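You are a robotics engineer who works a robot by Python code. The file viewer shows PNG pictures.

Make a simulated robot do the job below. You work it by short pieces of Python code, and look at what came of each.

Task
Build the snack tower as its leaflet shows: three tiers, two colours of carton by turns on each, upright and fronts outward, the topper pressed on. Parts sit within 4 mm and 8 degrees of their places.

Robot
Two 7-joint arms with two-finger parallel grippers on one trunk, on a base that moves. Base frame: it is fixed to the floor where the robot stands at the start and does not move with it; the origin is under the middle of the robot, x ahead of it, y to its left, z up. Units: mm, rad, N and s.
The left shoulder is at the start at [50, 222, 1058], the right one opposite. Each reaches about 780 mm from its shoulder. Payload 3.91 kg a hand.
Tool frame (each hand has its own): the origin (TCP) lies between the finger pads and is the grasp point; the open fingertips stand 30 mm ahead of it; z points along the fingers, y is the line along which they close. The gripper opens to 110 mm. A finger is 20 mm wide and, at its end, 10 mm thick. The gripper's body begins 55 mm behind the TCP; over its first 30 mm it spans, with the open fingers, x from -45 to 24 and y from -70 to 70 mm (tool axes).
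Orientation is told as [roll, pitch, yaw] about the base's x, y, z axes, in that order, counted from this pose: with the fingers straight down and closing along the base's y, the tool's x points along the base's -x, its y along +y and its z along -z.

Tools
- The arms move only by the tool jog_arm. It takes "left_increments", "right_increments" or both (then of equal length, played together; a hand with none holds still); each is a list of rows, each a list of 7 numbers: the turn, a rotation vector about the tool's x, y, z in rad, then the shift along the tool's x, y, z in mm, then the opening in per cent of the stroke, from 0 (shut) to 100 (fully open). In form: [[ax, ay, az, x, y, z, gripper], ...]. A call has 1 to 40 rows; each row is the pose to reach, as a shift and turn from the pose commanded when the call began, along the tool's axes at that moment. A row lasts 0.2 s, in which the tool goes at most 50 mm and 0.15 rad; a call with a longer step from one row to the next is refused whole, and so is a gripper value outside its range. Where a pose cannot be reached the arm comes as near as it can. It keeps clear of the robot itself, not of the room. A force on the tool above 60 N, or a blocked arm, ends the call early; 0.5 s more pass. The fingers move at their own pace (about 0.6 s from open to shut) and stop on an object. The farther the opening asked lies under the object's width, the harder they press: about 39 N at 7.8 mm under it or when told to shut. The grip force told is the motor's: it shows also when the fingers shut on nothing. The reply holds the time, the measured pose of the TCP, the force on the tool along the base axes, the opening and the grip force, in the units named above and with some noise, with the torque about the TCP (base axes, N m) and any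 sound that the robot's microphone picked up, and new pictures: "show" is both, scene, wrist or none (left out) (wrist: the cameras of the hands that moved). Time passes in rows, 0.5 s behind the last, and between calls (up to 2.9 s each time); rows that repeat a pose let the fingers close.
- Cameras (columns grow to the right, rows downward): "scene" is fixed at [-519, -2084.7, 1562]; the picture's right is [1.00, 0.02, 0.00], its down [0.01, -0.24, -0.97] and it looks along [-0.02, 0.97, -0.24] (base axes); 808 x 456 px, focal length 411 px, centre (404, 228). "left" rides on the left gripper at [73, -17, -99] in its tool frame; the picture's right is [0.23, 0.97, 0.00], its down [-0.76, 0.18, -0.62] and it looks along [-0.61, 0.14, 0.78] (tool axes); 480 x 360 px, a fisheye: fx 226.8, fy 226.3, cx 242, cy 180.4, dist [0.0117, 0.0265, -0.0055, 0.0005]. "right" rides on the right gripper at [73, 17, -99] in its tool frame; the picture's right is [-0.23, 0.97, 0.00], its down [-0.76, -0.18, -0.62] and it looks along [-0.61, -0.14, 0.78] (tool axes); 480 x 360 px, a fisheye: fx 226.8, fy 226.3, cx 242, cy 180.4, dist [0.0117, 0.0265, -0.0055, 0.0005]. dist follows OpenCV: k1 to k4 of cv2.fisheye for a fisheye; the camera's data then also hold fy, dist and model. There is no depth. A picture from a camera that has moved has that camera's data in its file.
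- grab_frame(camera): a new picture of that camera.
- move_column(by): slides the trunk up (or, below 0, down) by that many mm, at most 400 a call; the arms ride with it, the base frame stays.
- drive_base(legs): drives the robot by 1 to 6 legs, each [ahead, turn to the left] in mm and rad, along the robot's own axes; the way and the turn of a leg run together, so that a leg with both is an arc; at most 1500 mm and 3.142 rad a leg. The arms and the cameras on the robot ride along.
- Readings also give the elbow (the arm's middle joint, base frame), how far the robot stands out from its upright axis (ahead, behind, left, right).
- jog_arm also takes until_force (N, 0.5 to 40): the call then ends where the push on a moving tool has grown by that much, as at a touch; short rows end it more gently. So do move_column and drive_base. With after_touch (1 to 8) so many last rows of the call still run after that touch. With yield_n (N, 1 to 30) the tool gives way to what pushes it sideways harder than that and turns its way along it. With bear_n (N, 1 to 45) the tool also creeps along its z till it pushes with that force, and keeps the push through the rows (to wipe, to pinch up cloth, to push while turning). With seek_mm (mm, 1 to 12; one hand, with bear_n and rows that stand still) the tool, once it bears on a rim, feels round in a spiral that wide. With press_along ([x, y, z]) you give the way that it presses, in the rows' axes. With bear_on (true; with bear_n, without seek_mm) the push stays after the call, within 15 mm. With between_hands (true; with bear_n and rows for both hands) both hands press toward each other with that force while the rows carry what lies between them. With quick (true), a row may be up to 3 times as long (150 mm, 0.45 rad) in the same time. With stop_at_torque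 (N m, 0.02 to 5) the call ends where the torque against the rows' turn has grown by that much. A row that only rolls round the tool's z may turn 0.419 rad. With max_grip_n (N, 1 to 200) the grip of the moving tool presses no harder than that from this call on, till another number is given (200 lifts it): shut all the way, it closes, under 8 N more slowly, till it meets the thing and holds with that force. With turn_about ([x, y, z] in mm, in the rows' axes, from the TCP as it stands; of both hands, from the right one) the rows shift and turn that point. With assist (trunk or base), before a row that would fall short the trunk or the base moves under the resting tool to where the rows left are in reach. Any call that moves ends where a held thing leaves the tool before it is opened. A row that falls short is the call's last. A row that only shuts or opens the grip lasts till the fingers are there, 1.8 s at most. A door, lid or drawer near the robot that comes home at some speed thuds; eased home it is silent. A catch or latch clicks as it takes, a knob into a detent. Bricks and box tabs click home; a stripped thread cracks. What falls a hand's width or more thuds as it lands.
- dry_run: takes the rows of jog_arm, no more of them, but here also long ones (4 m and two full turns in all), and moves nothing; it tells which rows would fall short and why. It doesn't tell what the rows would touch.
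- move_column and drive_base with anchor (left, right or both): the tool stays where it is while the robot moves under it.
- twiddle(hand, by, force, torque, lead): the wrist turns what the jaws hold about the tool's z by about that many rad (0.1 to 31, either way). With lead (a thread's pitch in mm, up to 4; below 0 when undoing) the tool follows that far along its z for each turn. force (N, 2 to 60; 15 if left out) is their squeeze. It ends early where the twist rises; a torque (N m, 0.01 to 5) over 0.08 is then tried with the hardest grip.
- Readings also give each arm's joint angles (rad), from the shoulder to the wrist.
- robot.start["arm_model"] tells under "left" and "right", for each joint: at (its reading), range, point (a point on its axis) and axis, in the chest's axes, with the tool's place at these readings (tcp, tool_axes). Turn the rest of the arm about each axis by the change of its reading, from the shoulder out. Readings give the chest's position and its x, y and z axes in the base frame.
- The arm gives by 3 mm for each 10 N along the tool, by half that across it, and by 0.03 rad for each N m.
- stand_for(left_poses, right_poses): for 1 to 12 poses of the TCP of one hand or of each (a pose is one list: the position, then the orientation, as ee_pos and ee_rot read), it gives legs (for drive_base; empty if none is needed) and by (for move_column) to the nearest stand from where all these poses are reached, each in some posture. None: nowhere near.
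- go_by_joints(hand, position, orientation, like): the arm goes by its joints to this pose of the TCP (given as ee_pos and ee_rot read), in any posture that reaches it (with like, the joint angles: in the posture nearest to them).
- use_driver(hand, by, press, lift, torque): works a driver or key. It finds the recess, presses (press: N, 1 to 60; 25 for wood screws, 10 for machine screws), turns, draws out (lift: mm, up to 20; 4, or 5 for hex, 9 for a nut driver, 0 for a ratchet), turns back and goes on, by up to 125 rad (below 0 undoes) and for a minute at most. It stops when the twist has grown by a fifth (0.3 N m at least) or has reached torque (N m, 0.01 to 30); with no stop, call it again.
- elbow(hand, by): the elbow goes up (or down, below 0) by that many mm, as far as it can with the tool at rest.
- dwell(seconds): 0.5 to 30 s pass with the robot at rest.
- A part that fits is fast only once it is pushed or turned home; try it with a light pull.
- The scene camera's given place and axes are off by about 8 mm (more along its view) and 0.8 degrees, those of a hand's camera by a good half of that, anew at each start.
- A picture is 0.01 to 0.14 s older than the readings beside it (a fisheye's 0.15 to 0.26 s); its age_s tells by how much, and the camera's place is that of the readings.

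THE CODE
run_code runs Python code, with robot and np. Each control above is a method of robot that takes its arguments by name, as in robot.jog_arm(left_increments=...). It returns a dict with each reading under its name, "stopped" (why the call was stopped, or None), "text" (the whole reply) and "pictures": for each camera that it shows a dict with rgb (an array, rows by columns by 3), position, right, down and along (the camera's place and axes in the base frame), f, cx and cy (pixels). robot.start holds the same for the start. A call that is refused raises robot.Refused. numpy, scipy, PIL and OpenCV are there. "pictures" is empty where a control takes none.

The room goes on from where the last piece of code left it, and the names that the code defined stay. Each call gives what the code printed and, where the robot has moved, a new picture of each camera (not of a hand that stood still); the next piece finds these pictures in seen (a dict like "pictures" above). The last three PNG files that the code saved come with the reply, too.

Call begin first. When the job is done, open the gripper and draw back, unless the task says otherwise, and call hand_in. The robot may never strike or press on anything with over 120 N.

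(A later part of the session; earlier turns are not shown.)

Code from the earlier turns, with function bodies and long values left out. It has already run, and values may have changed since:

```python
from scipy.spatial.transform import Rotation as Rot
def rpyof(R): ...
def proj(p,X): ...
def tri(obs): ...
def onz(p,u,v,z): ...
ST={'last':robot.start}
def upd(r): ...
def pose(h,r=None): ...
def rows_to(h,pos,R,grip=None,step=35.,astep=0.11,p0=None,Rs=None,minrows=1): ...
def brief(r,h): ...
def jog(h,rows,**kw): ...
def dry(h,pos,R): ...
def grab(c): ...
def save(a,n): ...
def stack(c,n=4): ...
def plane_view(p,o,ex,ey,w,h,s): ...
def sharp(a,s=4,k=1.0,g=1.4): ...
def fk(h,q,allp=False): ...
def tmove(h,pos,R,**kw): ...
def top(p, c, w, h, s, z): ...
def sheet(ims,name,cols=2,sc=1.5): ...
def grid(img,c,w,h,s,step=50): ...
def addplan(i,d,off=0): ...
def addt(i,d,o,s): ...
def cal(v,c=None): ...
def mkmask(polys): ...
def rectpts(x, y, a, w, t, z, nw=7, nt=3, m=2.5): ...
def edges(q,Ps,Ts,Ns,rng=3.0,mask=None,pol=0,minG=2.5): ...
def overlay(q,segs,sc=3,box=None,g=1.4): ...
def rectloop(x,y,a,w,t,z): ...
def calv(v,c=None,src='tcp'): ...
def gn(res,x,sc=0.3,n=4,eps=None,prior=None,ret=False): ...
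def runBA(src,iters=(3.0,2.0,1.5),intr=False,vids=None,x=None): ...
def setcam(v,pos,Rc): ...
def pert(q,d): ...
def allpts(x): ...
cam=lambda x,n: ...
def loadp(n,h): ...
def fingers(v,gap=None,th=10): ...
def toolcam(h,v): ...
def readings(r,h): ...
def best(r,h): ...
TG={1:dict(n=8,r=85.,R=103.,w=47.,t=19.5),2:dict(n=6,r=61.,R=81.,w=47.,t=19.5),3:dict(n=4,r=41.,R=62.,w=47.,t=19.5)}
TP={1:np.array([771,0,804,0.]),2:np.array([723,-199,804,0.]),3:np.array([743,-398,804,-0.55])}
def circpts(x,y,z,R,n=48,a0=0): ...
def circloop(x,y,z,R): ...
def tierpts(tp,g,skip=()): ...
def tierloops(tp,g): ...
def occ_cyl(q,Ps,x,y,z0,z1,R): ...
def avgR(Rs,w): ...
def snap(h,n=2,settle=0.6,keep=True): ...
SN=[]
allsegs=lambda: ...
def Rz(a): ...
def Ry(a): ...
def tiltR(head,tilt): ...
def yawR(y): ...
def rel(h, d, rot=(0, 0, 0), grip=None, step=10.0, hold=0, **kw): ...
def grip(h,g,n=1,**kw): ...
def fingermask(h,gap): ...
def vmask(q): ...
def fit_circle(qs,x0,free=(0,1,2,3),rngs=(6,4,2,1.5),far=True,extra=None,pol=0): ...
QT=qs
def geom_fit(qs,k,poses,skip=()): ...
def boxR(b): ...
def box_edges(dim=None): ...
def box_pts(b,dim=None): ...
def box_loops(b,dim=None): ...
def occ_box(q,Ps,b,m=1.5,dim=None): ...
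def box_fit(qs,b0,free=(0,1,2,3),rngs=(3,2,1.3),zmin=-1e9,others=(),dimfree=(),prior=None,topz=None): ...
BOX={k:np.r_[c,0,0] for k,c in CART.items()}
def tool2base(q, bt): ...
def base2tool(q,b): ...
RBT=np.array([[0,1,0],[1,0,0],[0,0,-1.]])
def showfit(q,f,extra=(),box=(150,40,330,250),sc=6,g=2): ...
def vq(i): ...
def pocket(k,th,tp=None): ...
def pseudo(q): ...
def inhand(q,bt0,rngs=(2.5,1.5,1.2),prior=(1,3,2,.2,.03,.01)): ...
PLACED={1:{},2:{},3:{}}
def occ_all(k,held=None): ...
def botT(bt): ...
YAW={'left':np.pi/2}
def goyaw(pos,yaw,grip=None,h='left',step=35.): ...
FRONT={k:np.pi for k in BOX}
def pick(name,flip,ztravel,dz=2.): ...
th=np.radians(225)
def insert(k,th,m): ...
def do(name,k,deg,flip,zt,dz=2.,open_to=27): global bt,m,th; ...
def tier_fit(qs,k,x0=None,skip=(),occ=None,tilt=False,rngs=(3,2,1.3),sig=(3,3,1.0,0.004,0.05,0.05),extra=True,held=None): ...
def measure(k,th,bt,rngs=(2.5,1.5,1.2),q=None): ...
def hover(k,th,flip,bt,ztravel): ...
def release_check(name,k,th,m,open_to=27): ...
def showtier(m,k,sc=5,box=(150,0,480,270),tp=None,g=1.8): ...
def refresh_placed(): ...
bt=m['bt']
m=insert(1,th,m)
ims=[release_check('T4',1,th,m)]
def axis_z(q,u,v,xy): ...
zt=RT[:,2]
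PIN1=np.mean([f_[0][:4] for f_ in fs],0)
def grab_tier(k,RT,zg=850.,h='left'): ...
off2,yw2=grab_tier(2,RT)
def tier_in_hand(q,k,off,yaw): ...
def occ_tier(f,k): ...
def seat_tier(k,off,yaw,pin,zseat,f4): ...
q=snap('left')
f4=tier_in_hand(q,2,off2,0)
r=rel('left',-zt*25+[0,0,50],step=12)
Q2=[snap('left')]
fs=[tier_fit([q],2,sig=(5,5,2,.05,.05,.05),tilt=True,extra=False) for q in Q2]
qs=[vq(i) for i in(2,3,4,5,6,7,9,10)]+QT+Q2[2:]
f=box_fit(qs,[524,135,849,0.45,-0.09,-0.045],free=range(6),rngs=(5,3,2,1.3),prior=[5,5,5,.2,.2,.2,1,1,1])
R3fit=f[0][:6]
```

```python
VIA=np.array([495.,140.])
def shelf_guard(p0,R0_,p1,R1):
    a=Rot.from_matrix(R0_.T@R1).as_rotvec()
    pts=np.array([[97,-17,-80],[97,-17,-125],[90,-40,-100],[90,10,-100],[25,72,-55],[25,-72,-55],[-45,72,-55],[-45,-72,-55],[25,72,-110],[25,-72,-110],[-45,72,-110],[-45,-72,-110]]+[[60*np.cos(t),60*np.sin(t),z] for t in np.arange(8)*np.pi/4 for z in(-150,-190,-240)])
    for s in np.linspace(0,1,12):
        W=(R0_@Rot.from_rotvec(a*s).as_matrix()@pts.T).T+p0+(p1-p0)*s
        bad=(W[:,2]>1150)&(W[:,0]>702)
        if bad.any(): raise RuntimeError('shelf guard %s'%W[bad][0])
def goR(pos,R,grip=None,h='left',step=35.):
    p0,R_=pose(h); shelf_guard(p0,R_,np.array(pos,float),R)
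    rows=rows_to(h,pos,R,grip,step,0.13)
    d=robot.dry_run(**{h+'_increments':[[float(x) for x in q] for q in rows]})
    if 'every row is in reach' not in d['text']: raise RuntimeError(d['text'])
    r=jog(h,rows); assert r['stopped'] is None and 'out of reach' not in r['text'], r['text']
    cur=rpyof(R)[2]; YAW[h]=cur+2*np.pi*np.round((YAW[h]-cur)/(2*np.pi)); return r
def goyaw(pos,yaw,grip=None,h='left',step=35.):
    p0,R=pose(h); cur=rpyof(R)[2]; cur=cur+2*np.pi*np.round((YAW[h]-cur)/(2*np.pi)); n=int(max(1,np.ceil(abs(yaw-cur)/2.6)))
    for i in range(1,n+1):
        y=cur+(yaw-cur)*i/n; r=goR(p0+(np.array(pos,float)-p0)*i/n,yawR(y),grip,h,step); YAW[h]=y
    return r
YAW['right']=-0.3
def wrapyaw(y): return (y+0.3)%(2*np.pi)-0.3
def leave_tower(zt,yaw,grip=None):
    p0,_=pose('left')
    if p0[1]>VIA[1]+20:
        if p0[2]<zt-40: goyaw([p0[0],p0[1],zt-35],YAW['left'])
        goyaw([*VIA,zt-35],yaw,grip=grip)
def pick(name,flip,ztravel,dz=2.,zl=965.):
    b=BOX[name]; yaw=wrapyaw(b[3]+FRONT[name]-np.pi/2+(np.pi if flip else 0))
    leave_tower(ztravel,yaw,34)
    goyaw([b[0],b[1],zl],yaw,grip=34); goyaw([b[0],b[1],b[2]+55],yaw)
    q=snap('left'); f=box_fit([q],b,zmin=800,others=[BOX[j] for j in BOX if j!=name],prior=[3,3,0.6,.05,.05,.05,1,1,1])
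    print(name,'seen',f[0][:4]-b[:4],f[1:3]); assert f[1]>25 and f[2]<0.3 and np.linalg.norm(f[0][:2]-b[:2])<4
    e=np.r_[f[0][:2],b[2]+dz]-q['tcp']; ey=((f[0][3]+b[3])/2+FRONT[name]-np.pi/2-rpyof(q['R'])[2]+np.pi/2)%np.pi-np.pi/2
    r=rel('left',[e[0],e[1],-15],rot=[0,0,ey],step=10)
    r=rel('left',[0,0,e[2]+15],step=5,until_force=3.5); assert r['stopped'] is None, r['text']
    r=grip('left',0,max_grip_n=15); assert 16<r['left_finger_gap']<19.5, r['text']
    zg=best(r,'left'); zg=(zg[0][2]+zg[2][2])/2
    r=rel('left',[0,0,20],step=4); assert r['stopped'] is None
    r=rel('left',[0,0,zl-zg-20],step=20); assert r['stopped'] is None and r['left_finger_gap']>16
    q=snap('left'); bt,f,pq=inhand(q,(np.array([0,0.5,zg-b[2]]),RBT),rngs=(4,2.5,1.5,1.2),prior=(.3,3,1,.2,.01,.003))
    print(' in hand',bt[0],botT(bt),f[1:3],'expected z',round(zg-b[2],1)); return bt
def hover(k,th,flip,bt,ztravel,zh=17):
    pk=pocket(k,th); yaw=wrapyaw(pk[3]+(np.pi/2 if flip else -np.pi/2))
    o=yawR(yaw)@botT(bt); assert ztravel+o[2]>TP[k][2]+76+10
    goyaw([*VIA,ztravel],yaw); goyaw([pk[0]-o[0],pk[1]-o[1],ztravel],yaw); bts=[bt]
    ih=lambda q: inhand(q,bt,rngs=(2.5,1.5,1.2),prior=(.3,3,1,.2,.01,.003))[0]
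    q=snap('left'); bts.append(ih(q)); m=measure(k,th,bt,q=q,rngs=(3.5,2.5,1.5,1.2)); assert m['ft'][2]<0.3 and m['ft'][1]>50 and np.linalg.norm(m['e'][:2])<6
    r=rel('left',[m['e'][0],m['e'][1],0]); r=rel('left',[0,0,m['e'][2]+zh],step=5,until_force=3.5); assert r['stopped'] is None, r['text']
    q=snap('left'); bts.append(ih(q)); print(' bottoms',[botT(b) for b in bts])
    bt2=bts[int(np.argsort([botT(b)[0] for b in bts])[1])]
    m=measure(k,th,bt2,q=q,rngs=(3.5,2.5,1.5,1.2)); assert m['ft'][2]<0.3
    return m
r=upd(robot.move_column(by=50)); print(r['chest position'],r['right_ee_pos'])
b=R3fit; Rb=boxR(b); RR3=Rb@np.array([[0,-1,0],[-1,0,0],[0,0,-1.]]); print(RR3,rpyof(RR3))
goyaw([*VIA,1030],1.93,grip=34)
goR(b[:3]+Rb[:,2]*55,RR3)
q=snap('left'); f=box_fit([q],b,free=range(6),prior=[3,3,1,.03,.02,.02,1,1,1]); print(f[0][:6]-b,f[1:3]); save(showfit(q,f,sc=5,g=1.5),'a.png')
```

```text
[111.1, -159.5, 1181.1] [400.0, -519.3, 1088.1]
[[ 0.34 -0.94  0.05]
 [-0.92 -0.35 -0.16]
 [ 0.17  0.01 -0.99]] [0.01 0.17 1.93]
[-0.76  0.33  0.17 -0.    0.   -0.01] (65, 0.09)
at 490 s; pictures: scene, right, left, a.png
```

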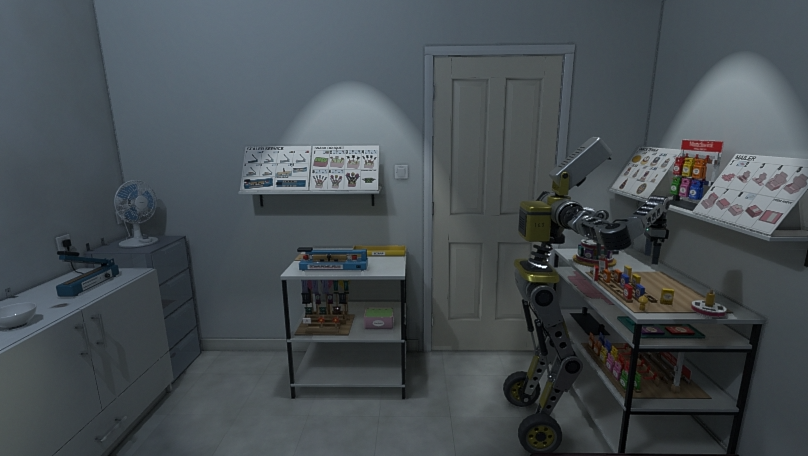

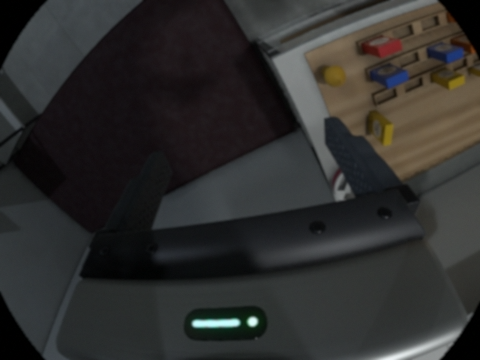

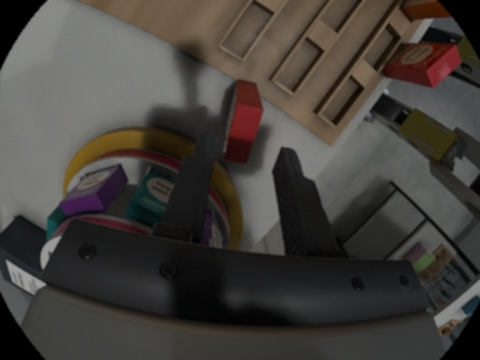

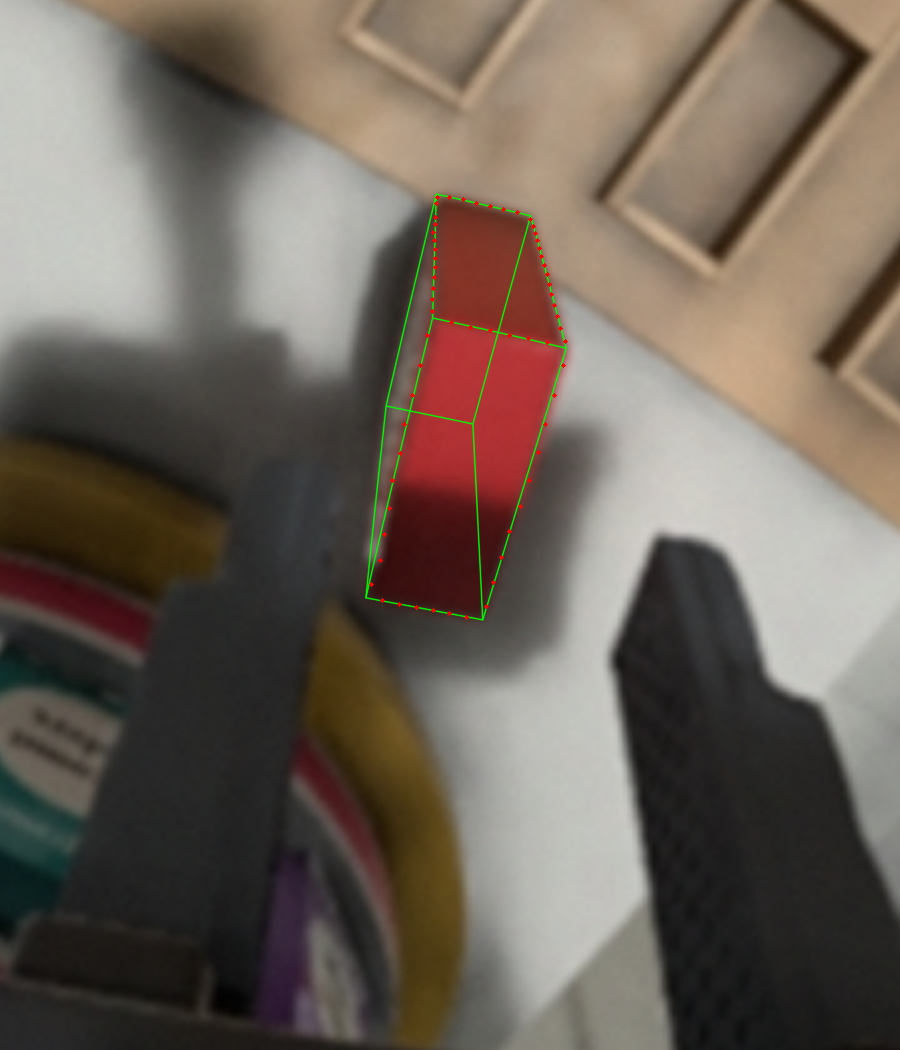

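```python
b=f[0][:6]; e=b[:3]+Rb[:,2]*2-q['tcp']; lat=e-Rb[:,2]*(e@Rb[:,2])
r=rel('left',lat-Rb[:,2]*15); r=rel('left',e-lat+Rb[:,2]*15,step=5,until_force=3.5); assert r['stopped'] is None
r=grip('left',0,max_grip_n=15); brief(r,'left'); assert 16<r['left_finger_gap']<19.5
r=rel('left',[0,0,20],step=4); r=rel('left',[-10,-20,70],step=20)
goyaw([500,110,975],1.93)
q=snap('left'); bt,f,pq=inhand(q,(np.array([0,0.5,2]),RBT),rngs=(4,2.5,1.5,1.2),prior=(.3,3,2,.2,.02,.003)); print(bt[0],botT(bt),f[1:3],f[0][4:6])
th=0.; m=hover(2,th,True,bt,1068); m=insert(2,th,m); assert m['e'][2]>18
ims=[release_check('R3',2,th,m)]; sheet(ims,'a.png',sc=1,cols=1)
```

```text
left pos [523.3, 136.7, 853.1] rot [0.017, 0.169, 1.936] F [0.3, 0.5, 0.9] gap 17.5 gf 13.5 stop None | 
Traceback (most recent call last):
  File "code66", line 6, in <module>
    goyaw([500,110,975],1.93)
    ~~~~~^^^^^^^^^^^^^^^^^^^^
  File "code65", line 20, in goyaw
    y=cur+(yaw-cur)*i/n; r=goR(p0+(np.array(pos,float)-p0)*i/n,yawR(y),grip,h,step); YAW[h]=y
                           ~~~^^^^^^^^^^^^^^^^^^^^^^^^^^^^^^^^^^^^^^^^^^^^^^^^^^^^^
  File "code65", line 15, in goR
    r=jog(h,rows); assert r['stopped'] is None and 'out of reach' not in r['text'], r['text']
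                          ^^^^^^^^^^^^^^^^^^^^^^^^^^^^^^^^^^^^^^^^^^^^^^^^^^^^^^^^
AssertionError: clock: 497.8
left_ee_pos: [512.6, 117.2, 940.9]
left_ee_rot: [0.015, 0.166, 1.935]
left_contact_force: [0.2, -0.1, 0.0]
left_moment: [0.03, 0.03, 0.0]
left_finger_gap: 0.1
left_grasp_force: 27.3
left_joint angles: [1.005, 1.162, -1.094, 1.969, -1.702, 1.464, -0.457]
left_elbow: [282.0, 330.9, 1119.7]
right_ee_pos: [400.0, -519.0, 1088.3]
right_ee_rot: [-0.003, -0.004, -0.297]
right_contact_force: [-0.1, 0.3, 1.1]
right_moment: [0.01, -0.02, -0.02]
right_finger_gap: 110.1
right_grasp_force: 0.1
right_joint angles: [2.482, 1.581, -2.115, 2.243, -1.346, 1.862, -2.15]
right_elbow: [176.4, -679.0, 1191.6]
left joints allow a turn about the tool's z of: [2.443, -3.491]
trunk travel left (down, up): [-429.0, 53.0]
robot x, y, heading: [111.8, -160.9, -0.004]
stands out: [462.0, 293.0, 558.0, 582.0]
chest position: [109.9, -159.3, 1187.4]
chest axes: [[1.0, -0.0022, 0.0], [0.0022, 1.0, -0.0003], [0.0, 0.0003, 1.0]]
stops so far: 1
stopped in row 1 (left hand): the held thing left the tool; the commanded pose is now the measured one
at 498 s; pictures: scene, left
```

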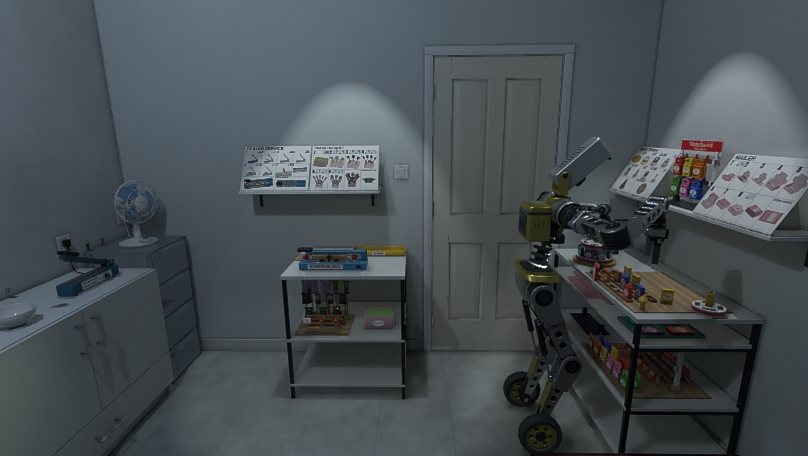

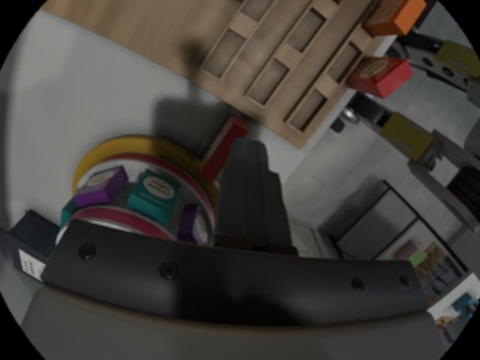

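```python
r=grip('left',100); qs=[]
goyaw([515,140,975],1.93); qs.append(snap('left'))
goyaw([500,150,975],0.5); qs.append(snap('left'))
goyaw([520,140,975],3.2); qs.append(snap('left'))
QD=qs
sheet([overlay(q,[circloop(549,307,794,119)],sc=3,box=(90,0,410,230),g=1.6) for q in qs],'a.png',sc=1)
```

```text
at 509 s; pictures: scene, left, a.png
```

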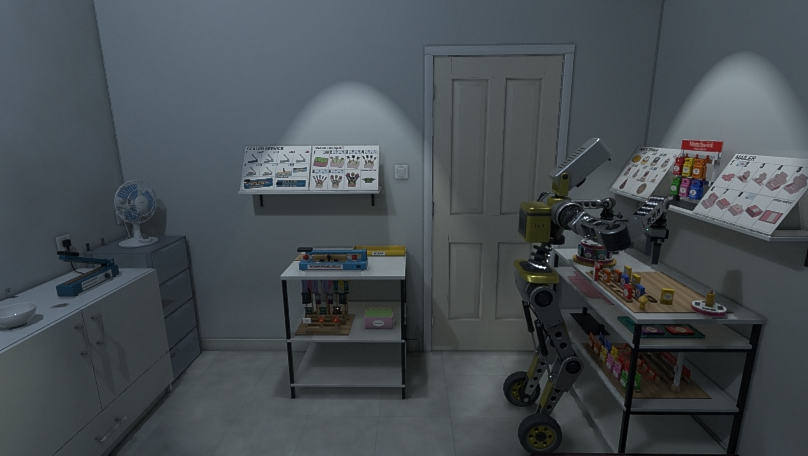

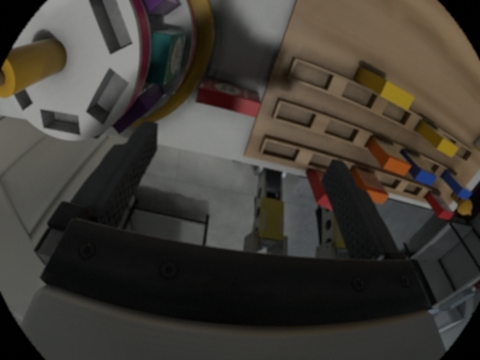

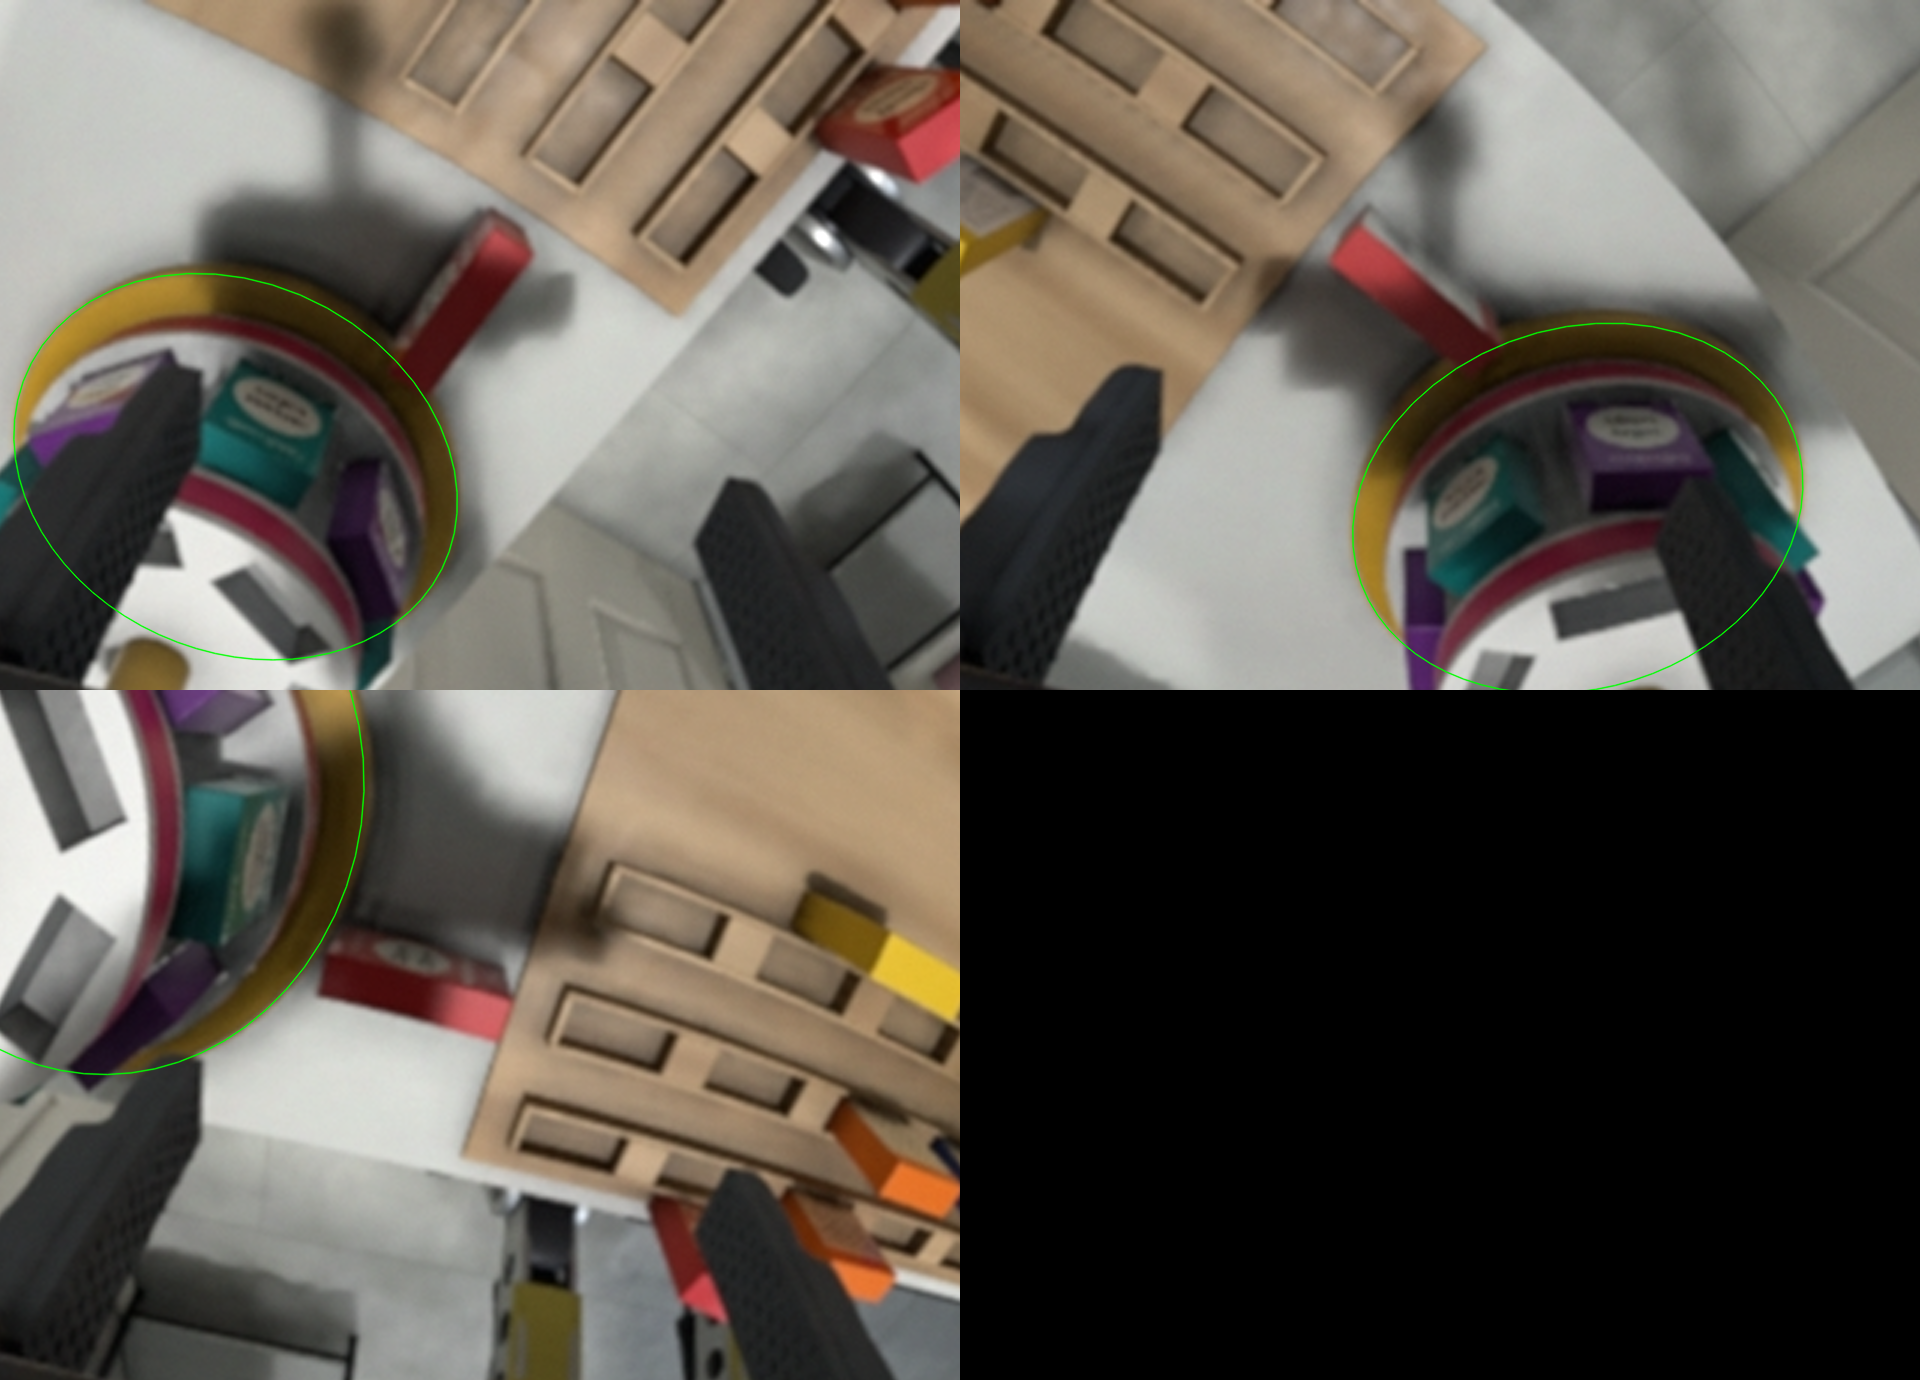

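```python
print(tri([(QD[0],90+513/3,238/3),(QD[1],90+(1347-960)/3,243/3),(QD[2],90+503/3,(1019-690)/3)]))
c=tri([(QD[0],90+513/3,238/3),(QD[1],90+(1347-960)/3,243/3),(QD[2],90+503/3,(1019-690)/3)])[0]
f=box_fit(QD,[c[0],c[1],802,0.,np.pi/2,0.],free=range(6),rngs=(6,4,2.5,1.5,1.2),prior=[10,10,3,.3,.3,.3,1,1,1]); print(f[:3]); bl=f[0][:6]; print(boxR(bl))
def crop(q,X,segs,sc=7,w=100,h=80,g=1.8):
    c=proj(q,X); u=int(np.clip(c[0]-w/2,0,480-w)); v=int(np.clip(c[1]-h/2,0,360-h)); return overlay(q,segs,sc=sc,box=(u,v,u+w,v+h),g=g)
cen=bl[:3]+boxR(bl)@[0,0,-34.5]
sheet([crop(q,cen,box_loops(bl),sc=6) for q in QD],'a.png',cols=3,sc=1)
goR([585,135,945],Rz(0)@Ry(0.0)@yawR(np.pi)); q=snap('left')
Rb=boxR(bl)
save(sharp(plane_view(q,cen+Rb[:,0]*8.85,Rb[:,1],-Rb[:,2],60,90,8),10,g=2.5),'b.png')
```

```text
(array([506.53, 119.3 , 819.03]), [array([-0.7,  0.2]), array([-0.9, -0.7]), array([-0.6,  0.3])])
(array([506.12, 118.93, 800.41,  -0.02,   1.57,  -0.02,  17.7 ,  44.3 ,  69.  ]), 184, 0.21)
[[ 1.    0.01 -0.01]
 [-0.01 -0.   -1.  ]
 [-0.01  1.   -0.  ]]
at 511 s; pictures: scene, left, a.png, b.png
```

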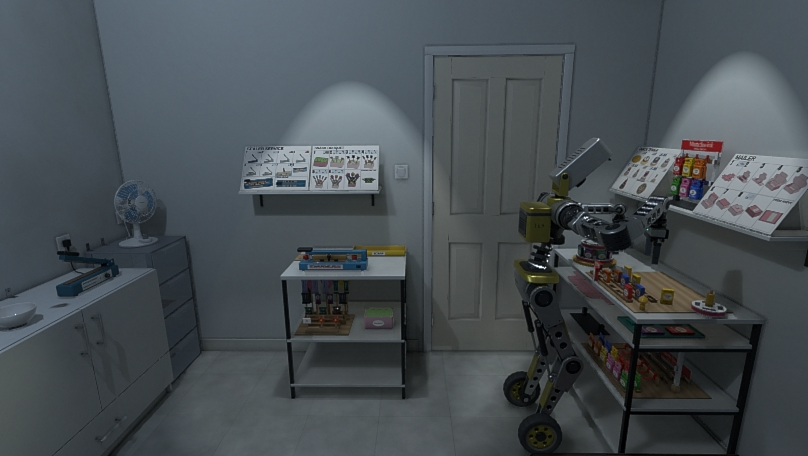

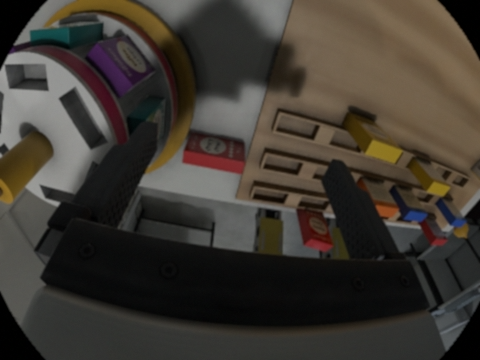

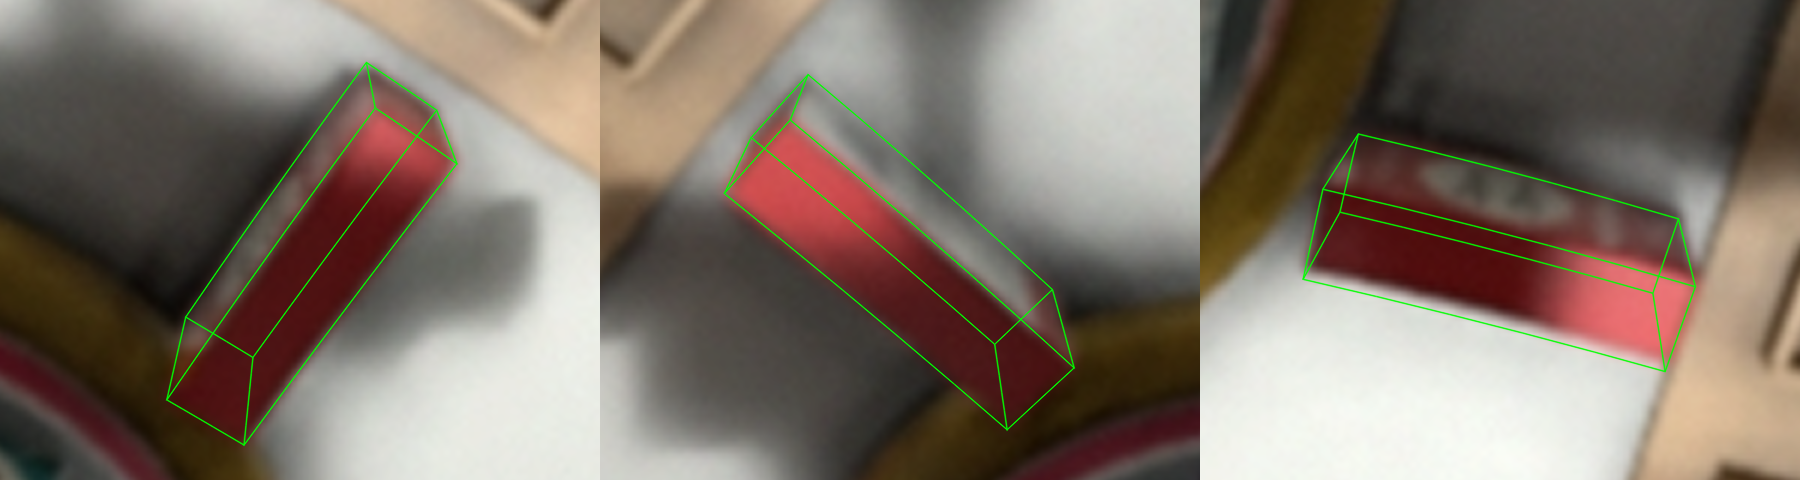

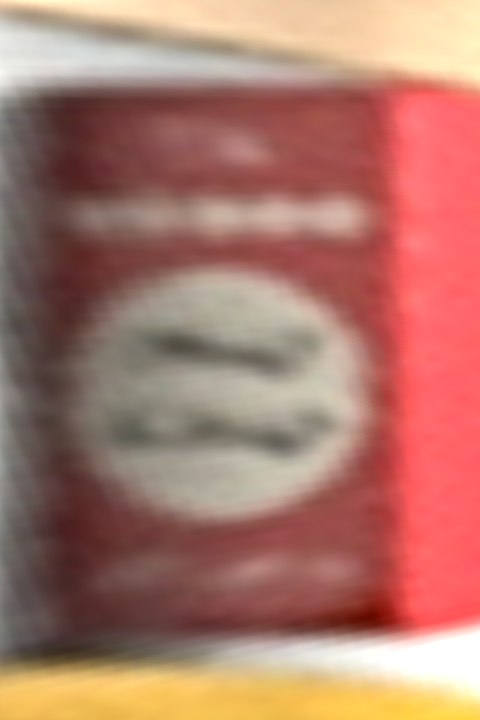

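```python
BOX.pop('R3'); LYING=bl.copy()
goyaw([540,100,975],np.pi,grip=34)
def do(name,k,deg,flip,zt,dz=2.,open_to=27):
    global m,th,bt
    th=np.radians(deg); bt=pick(name,flip,zt,dz); m=hover(k,th,flip,bt,zt); m=insert(k,th,m)
    assert m['e'][2]>18, 'not down'
    return release_check(name,k,th,m,open_to)
ims=[]
try:
    ims.append(do('R2',2,0,False,1068)); ims.append(do('Y2',2,60,False,1068))
finally:
    if ims: sheet(ims,'a.png',sc=1)
    print(ST['last']['left_joint angles'])
```

```text
R2 seen [-0.21 -0.57 -0.35 -0.02] (54, 0.14)
 in hand [-0.1   0.44  1.7 ] [ 0.57  0.23 70.7 ] (34, 0.17) expected z 0.4
 err [  1.27   1.13 -98.9 ] yaw -1 | tier [549.22 306.46 899.54] -3 181 0.15 F [-0.05, 0.0, -0.28]
 bottoms [array([ 0.57,  0.23, 70.7 ]), array([ 0.4 ,  0.35, 70.79]), array([ 0.97,  0.34, 70.49])]
 err [ -1.33  -0.09 -17.68] yaw -1 | tier [549.76 306.28 899.53] -3 135 0.1 F [-0.14, -0.01, -0.42]
 err [-0.17  0.27 -2.97] yaw -1 | tier [549.56 306.81 899.53] -2 117 0.11 F [0.25, 0.09, -0.54]
 err [ 0.41 -0.12 23.38] yaw -2 | tier [549.72 306.61 900.42] -2 66 0.29 F [-0.05, 0.13, 1.74]
 placed R2 top minus pocket [ 0.19  0.28 48.58] yaw -9 (48, 0.11) tier [548.27 306.53 900.31] -2
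Y2 seen [ 0.74 -1.06 -0.43 -0.01] (50, 0.11)
 in hand [0.82 0.39 1.74] [ 0.9   0.25 70.74] (36, 0.14) expected z 1.5
[1.257, 0.586, -1.241, 1.625, -1.831, 1.731, 2.55]
Traceback (most recent call last):
  File "code69", line 6, in do
    th=np.radians(deg); bt=pick(name,flip,zt,dz); m=hover(k,th,flip,bt,zt); m=insert(k,th,m)
                                                    ~~~~~^^^^^^^^^^^^^^^^^
  File "code65", line 47, in hover
    goyaw([*VIA,ztravel],yaw); goyaw([pk[0]-o[0],pk[1]-o[1],ztravel],yaw); bts=[bt]
    ~~~~~^^^^^^^^^^^^^^^^^^^^
  File "code65", line 20, in goyaw
    y=cur+(yaw-cur)*i/n; r=goR(p0+(np.array(pos,float)-p0)*i/n,yawR(y),grip,h,step); YAW[h]=y
                           ~~~^^^^^^^^^^^^^^^^^^^^^^^^^^^^^^^^^^^^^^^^^^^^^^^^^^^^^
  File "code65", line 14, in goR
    if 'every row is in reach' not in d['text']: raise RuntimeError(d['text'])
                                                 ^^^^^^^^^^^^^^^^^^^^^^^^^^^^^
RuntimeError: left hand would fall short: row 7, 8, 9 (row 7: joint 3, 7 at its end (1 is at the shoulder); short by 22.0 mm and 0.122 rad; another posture of the arm reaches the last pose; with assist the robot looks for a place from which the rows are in reach)
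at 555 s; pictures: scene, left, a.png
```

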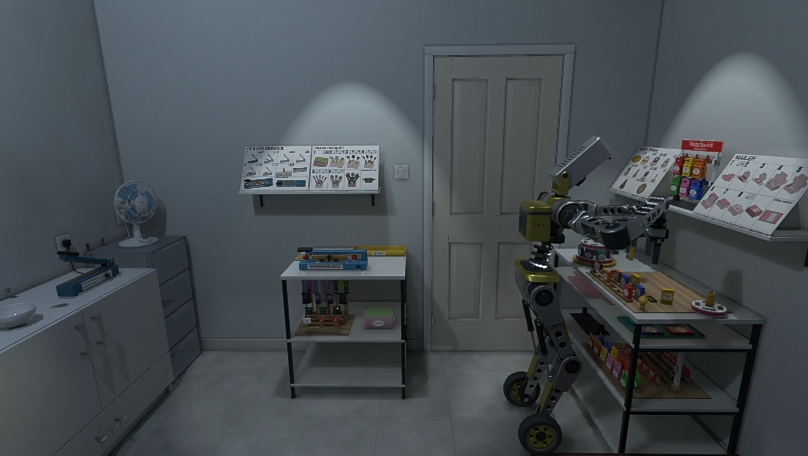

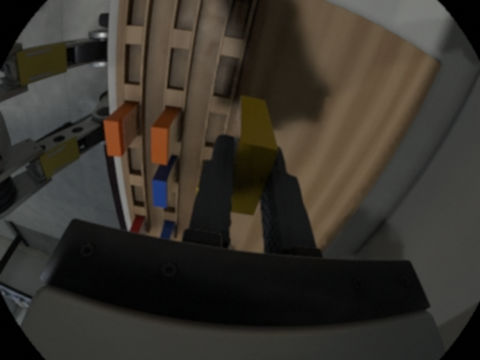

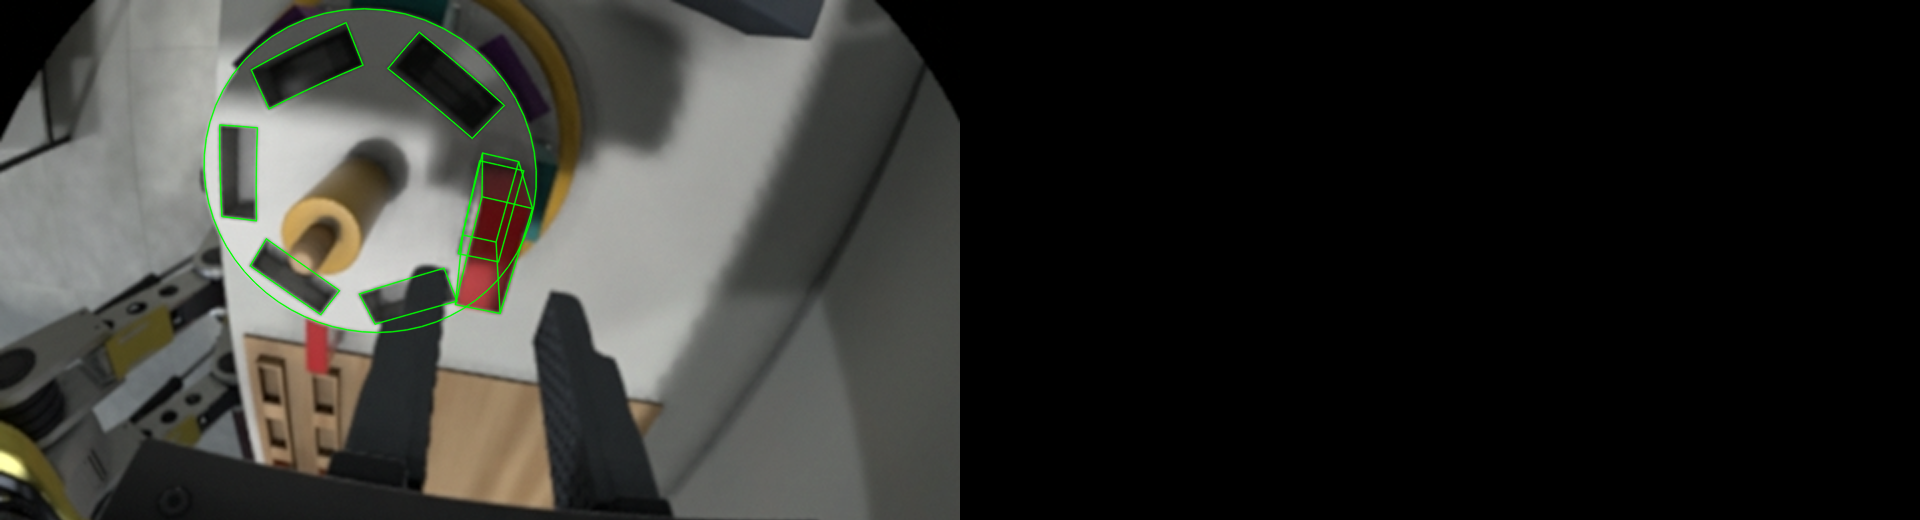

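```python
def hover(k,th,flip,bt,ztravel,zh=17):
    pk=pocket(k,th); yaw=wrapyaw(pk[3]+(np.pi/2 if flip else -np.pi/2))
    o=yawR(yaw)@botT(bt); assert ztravel+o[2]>TP[k][2]+76+10
    goyaw([*VIA,ztravel],np.clip(yaw,0.8,4.7)); goyaw([pk[0]-o[0],pk[1]-o[1],ztravel],yaw); bts=[bt]
    ih=lambda q: inhand(q,bt,rngs=(2.5,1.5,1.2),prior=(.3,3,1,.2,.01,.003))[0]
    q=snap('left'); assert q['gap']>16; bts.append(ih(q)); m=measure(k,th,bt,q=q,rngs=(3.5,2.5,1.5,1.2)); assert m['ft'][2]<0.3 and m['ft'][1]>50 and np.linalg.norm(m['e'][:2])<6
    r=rel('left',[m['e'][0],m['e'][1],0]); r=rel('left',[0,0,m['e'][2]+zh],step=5,until_force=3.5); assert r['stopped'] is None, r['text']
    q=snap('left'); bts.append(ih(q)); print(' bottoms',[botT(b) for b in bts])
    bt2=bts[int(np.argsort([botT(b)[0] for b in bts])[1])]
    m=measure(k,th,bt2,q=q,rngs=(3.5,2.5,1.5,1.2)); assert m['ft'][2]<0.3
    return m
def leave_tower(zt,yaw,grip=None):
    p0,_=pose('left')
    if p0[1]>VIA[1]+20:
        if p0[2]<zt-40: goyaw([p0[0],p0[1],zt-35],YAW['left'])
        goyaw([*VIA,zt-35],np.clip(yaw,0.8,4.7),grip=grip)
ims=[]
try:
    m=hover(2,th,False,bt,1068); m=insert(2,th,m); assert m['e'][2]>18
    ims.append(release_check('Y2',2,th,m)); ims.append(do('R1',2,120,False,1068))
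finally:
    if ims: sheet(ims,'a.png',sc=1)
    print(ST['last']['left_joint angles'])
```

```text
err [ -0.31   0.86 -95.35] yaw -4 | tier [548.87 307.33 900.57] -2 170 0.09 F [0.16, 0.14, -0.12]
 bottoms [array([ 0.9 ,  0.25, 70.74]), array([ 0.55,  0.55, 71.1 ]), array([ 1.11,  0.11, 70.73])]
 err [ -0.21  -1.21 -17.69] yaw -4 | tier [548.88 307.27 899.75] -2 140 0.12 F [-0.19, 0.28, -0.02]
 err [ 0.56  0.82 -4.06] yaw -4 | tier [548.83 307.49 899.52] -3 122 0.14 F [0.16, -0.18, -0.29]
 err [-0.58 -0.18 -4.2 ] yaw -3 | tier [549.35 307.18 899.63] -2 123 0.12 F [-0.01, -0.05, -0.18]
 err [ 0.58 -0.28 -4.05] yaw -4 | tier [549.24 307.9  899.89] -1 123 0.14 F [0.03, 0.26, -0.09]
 err [ 0.42 -0.1  -4.06] yaw -4 | tier [549.13 308.   899.93] -1 122 0.13 F [0.0, -0.16, -0.51]
 err [ 0.77  1.37 27.23] yaw -4 | tier [550.34 308.59 904.23] -1 73 0.21 F [0.09, -0.04, 0.88]
 placed Y2 top minus pocket [-2.49  1.29 51.43] yaw 64 (29, 0.25) tier [549.8  307.66 903.14] 4
R1 seen [ 0.7  -1.2  -0.48 -0.01] (47, 0.11)
 in hand [-0.25  0.53  3.44] [-0.49  0.52 72.44] (36, 0.15) expected z 3.3
 err [ -2.06   0.   -97.64] yaw -4 | tier [549.93 307.49 901.69] 2 140 0.23 F [-0.07, -0.26, 0.24]
 bottoms [array([-0.49,  0.52, 72.44]), array([-0.34,  0.54, 72.54]), array([ 0.01,  0.51, 71.96])]
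 err [  0.33   0.85 -16.2 ] yaw 8 | tier [550.53 307.58 901.1 ] 5 110 0.47 F [-0.16, -0.1, -0.39]
[1.22, 1.391, -1.197, 1.45, -1.637, 1.595, -2.573]
Traceback (most recent call last):
  File "code70", line 21, in <module>
    ims.append(release_check('Y2',2,th,m)); ims.append(do('R1',2,120,False,1068))
                                                       ~~^^^^^^^^^^^^^^^^^^^^^^^
  File "code69", line 6, in do
    th=np.radians(deg); bt=pick(name,flip,zt,dz); m=hover(k,th,flip,bt,zt); m=insert(k,th,m)
                                                    ~~~~~^^^^^^^^^^^^^^^^^
  File "code70", line 11, in hover
    m=measure(k,th,bt2,q=q,rngs=(3.5,2.5,1.5,1.2)); assert m['ft'][2]<0.3
                                                           ^^^^^^^^^^^^^^
AssertionError
at 609 s; pictures: scene, left, a.png
```

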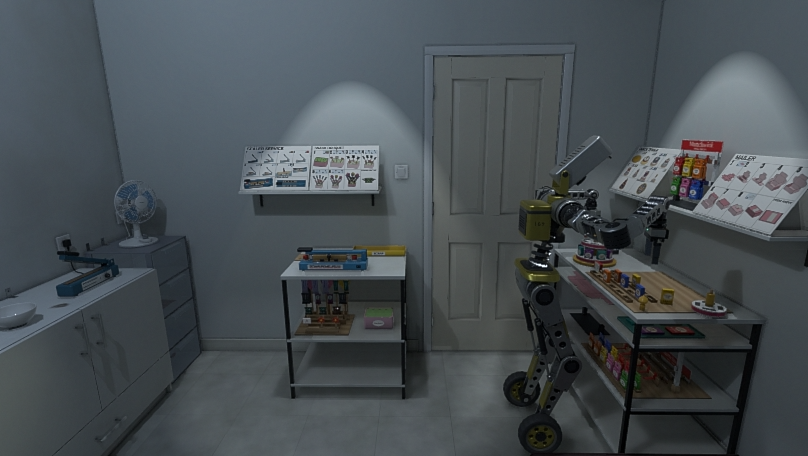

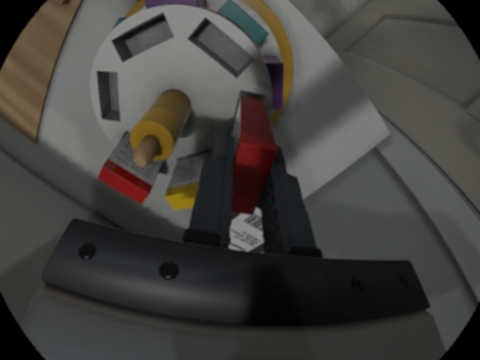

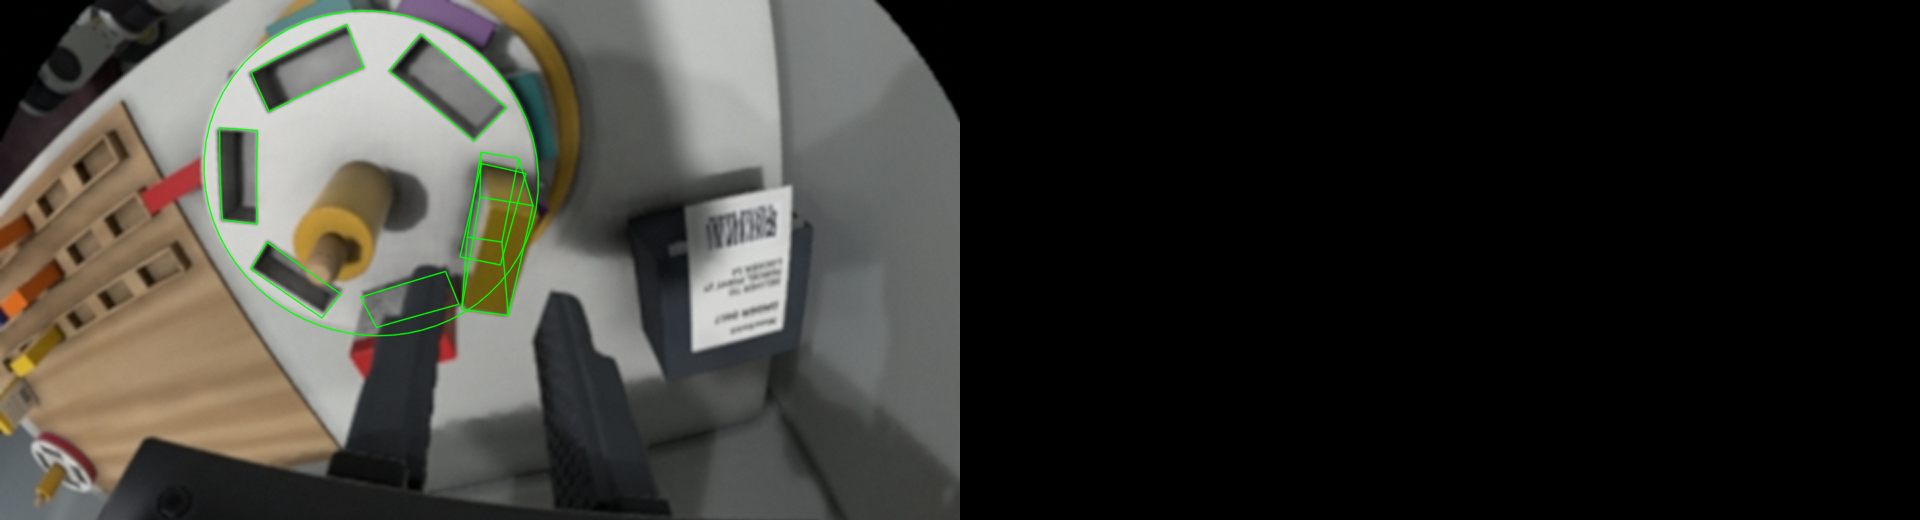

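```python
for q_ in SN[-8:]:
    if q_['tcp'][1]<200: continue
    b_=tool2base(q_,bt) if q_['gap']<20 else None
    ft=tier_fit([q_],2,x0=[549,307,899.6,0],occ=occ_all(2,b_),held=b_,tilt=True,rngs=(5,3.5,2.5,1.5,1.2),sig=(5,5,3,.03,.2,.2),extra=False); print(q_['tcp'],ft[0][:3],ft[0][3:]*1000,ft[1:3])
```

```text
[579.88 359.78 974.67] [549.24 307.9  899.77] [-1.21 -1.59  0.69] (105, 0.13)
[579.92 359.69 974.72] [549.13 307.99 899.84] [-1.28 -0.88  0.86] (104, 0.12)
[580.82 358.9  947.72] [550.01 308.62 900.6 ] [  4.59 -57.07  31.07] (94, 0.11)
[ 579.55  359.48 1013.11] [550.08 307.73 900.41] [ -0.54 -37.    69.09] (126, 0.09)
[ 521.72  359.14 1071.76] [549.83 307.54 900.63] [  0.16 -37.36  60.35] (118, 0.09)
[519.82 358.29 989.83] [550.27 307.88 901.02] [  0.43 -32.43  61.29] (99, 0.07)
at 609 s; pictures: none, as the robot has not moved
```

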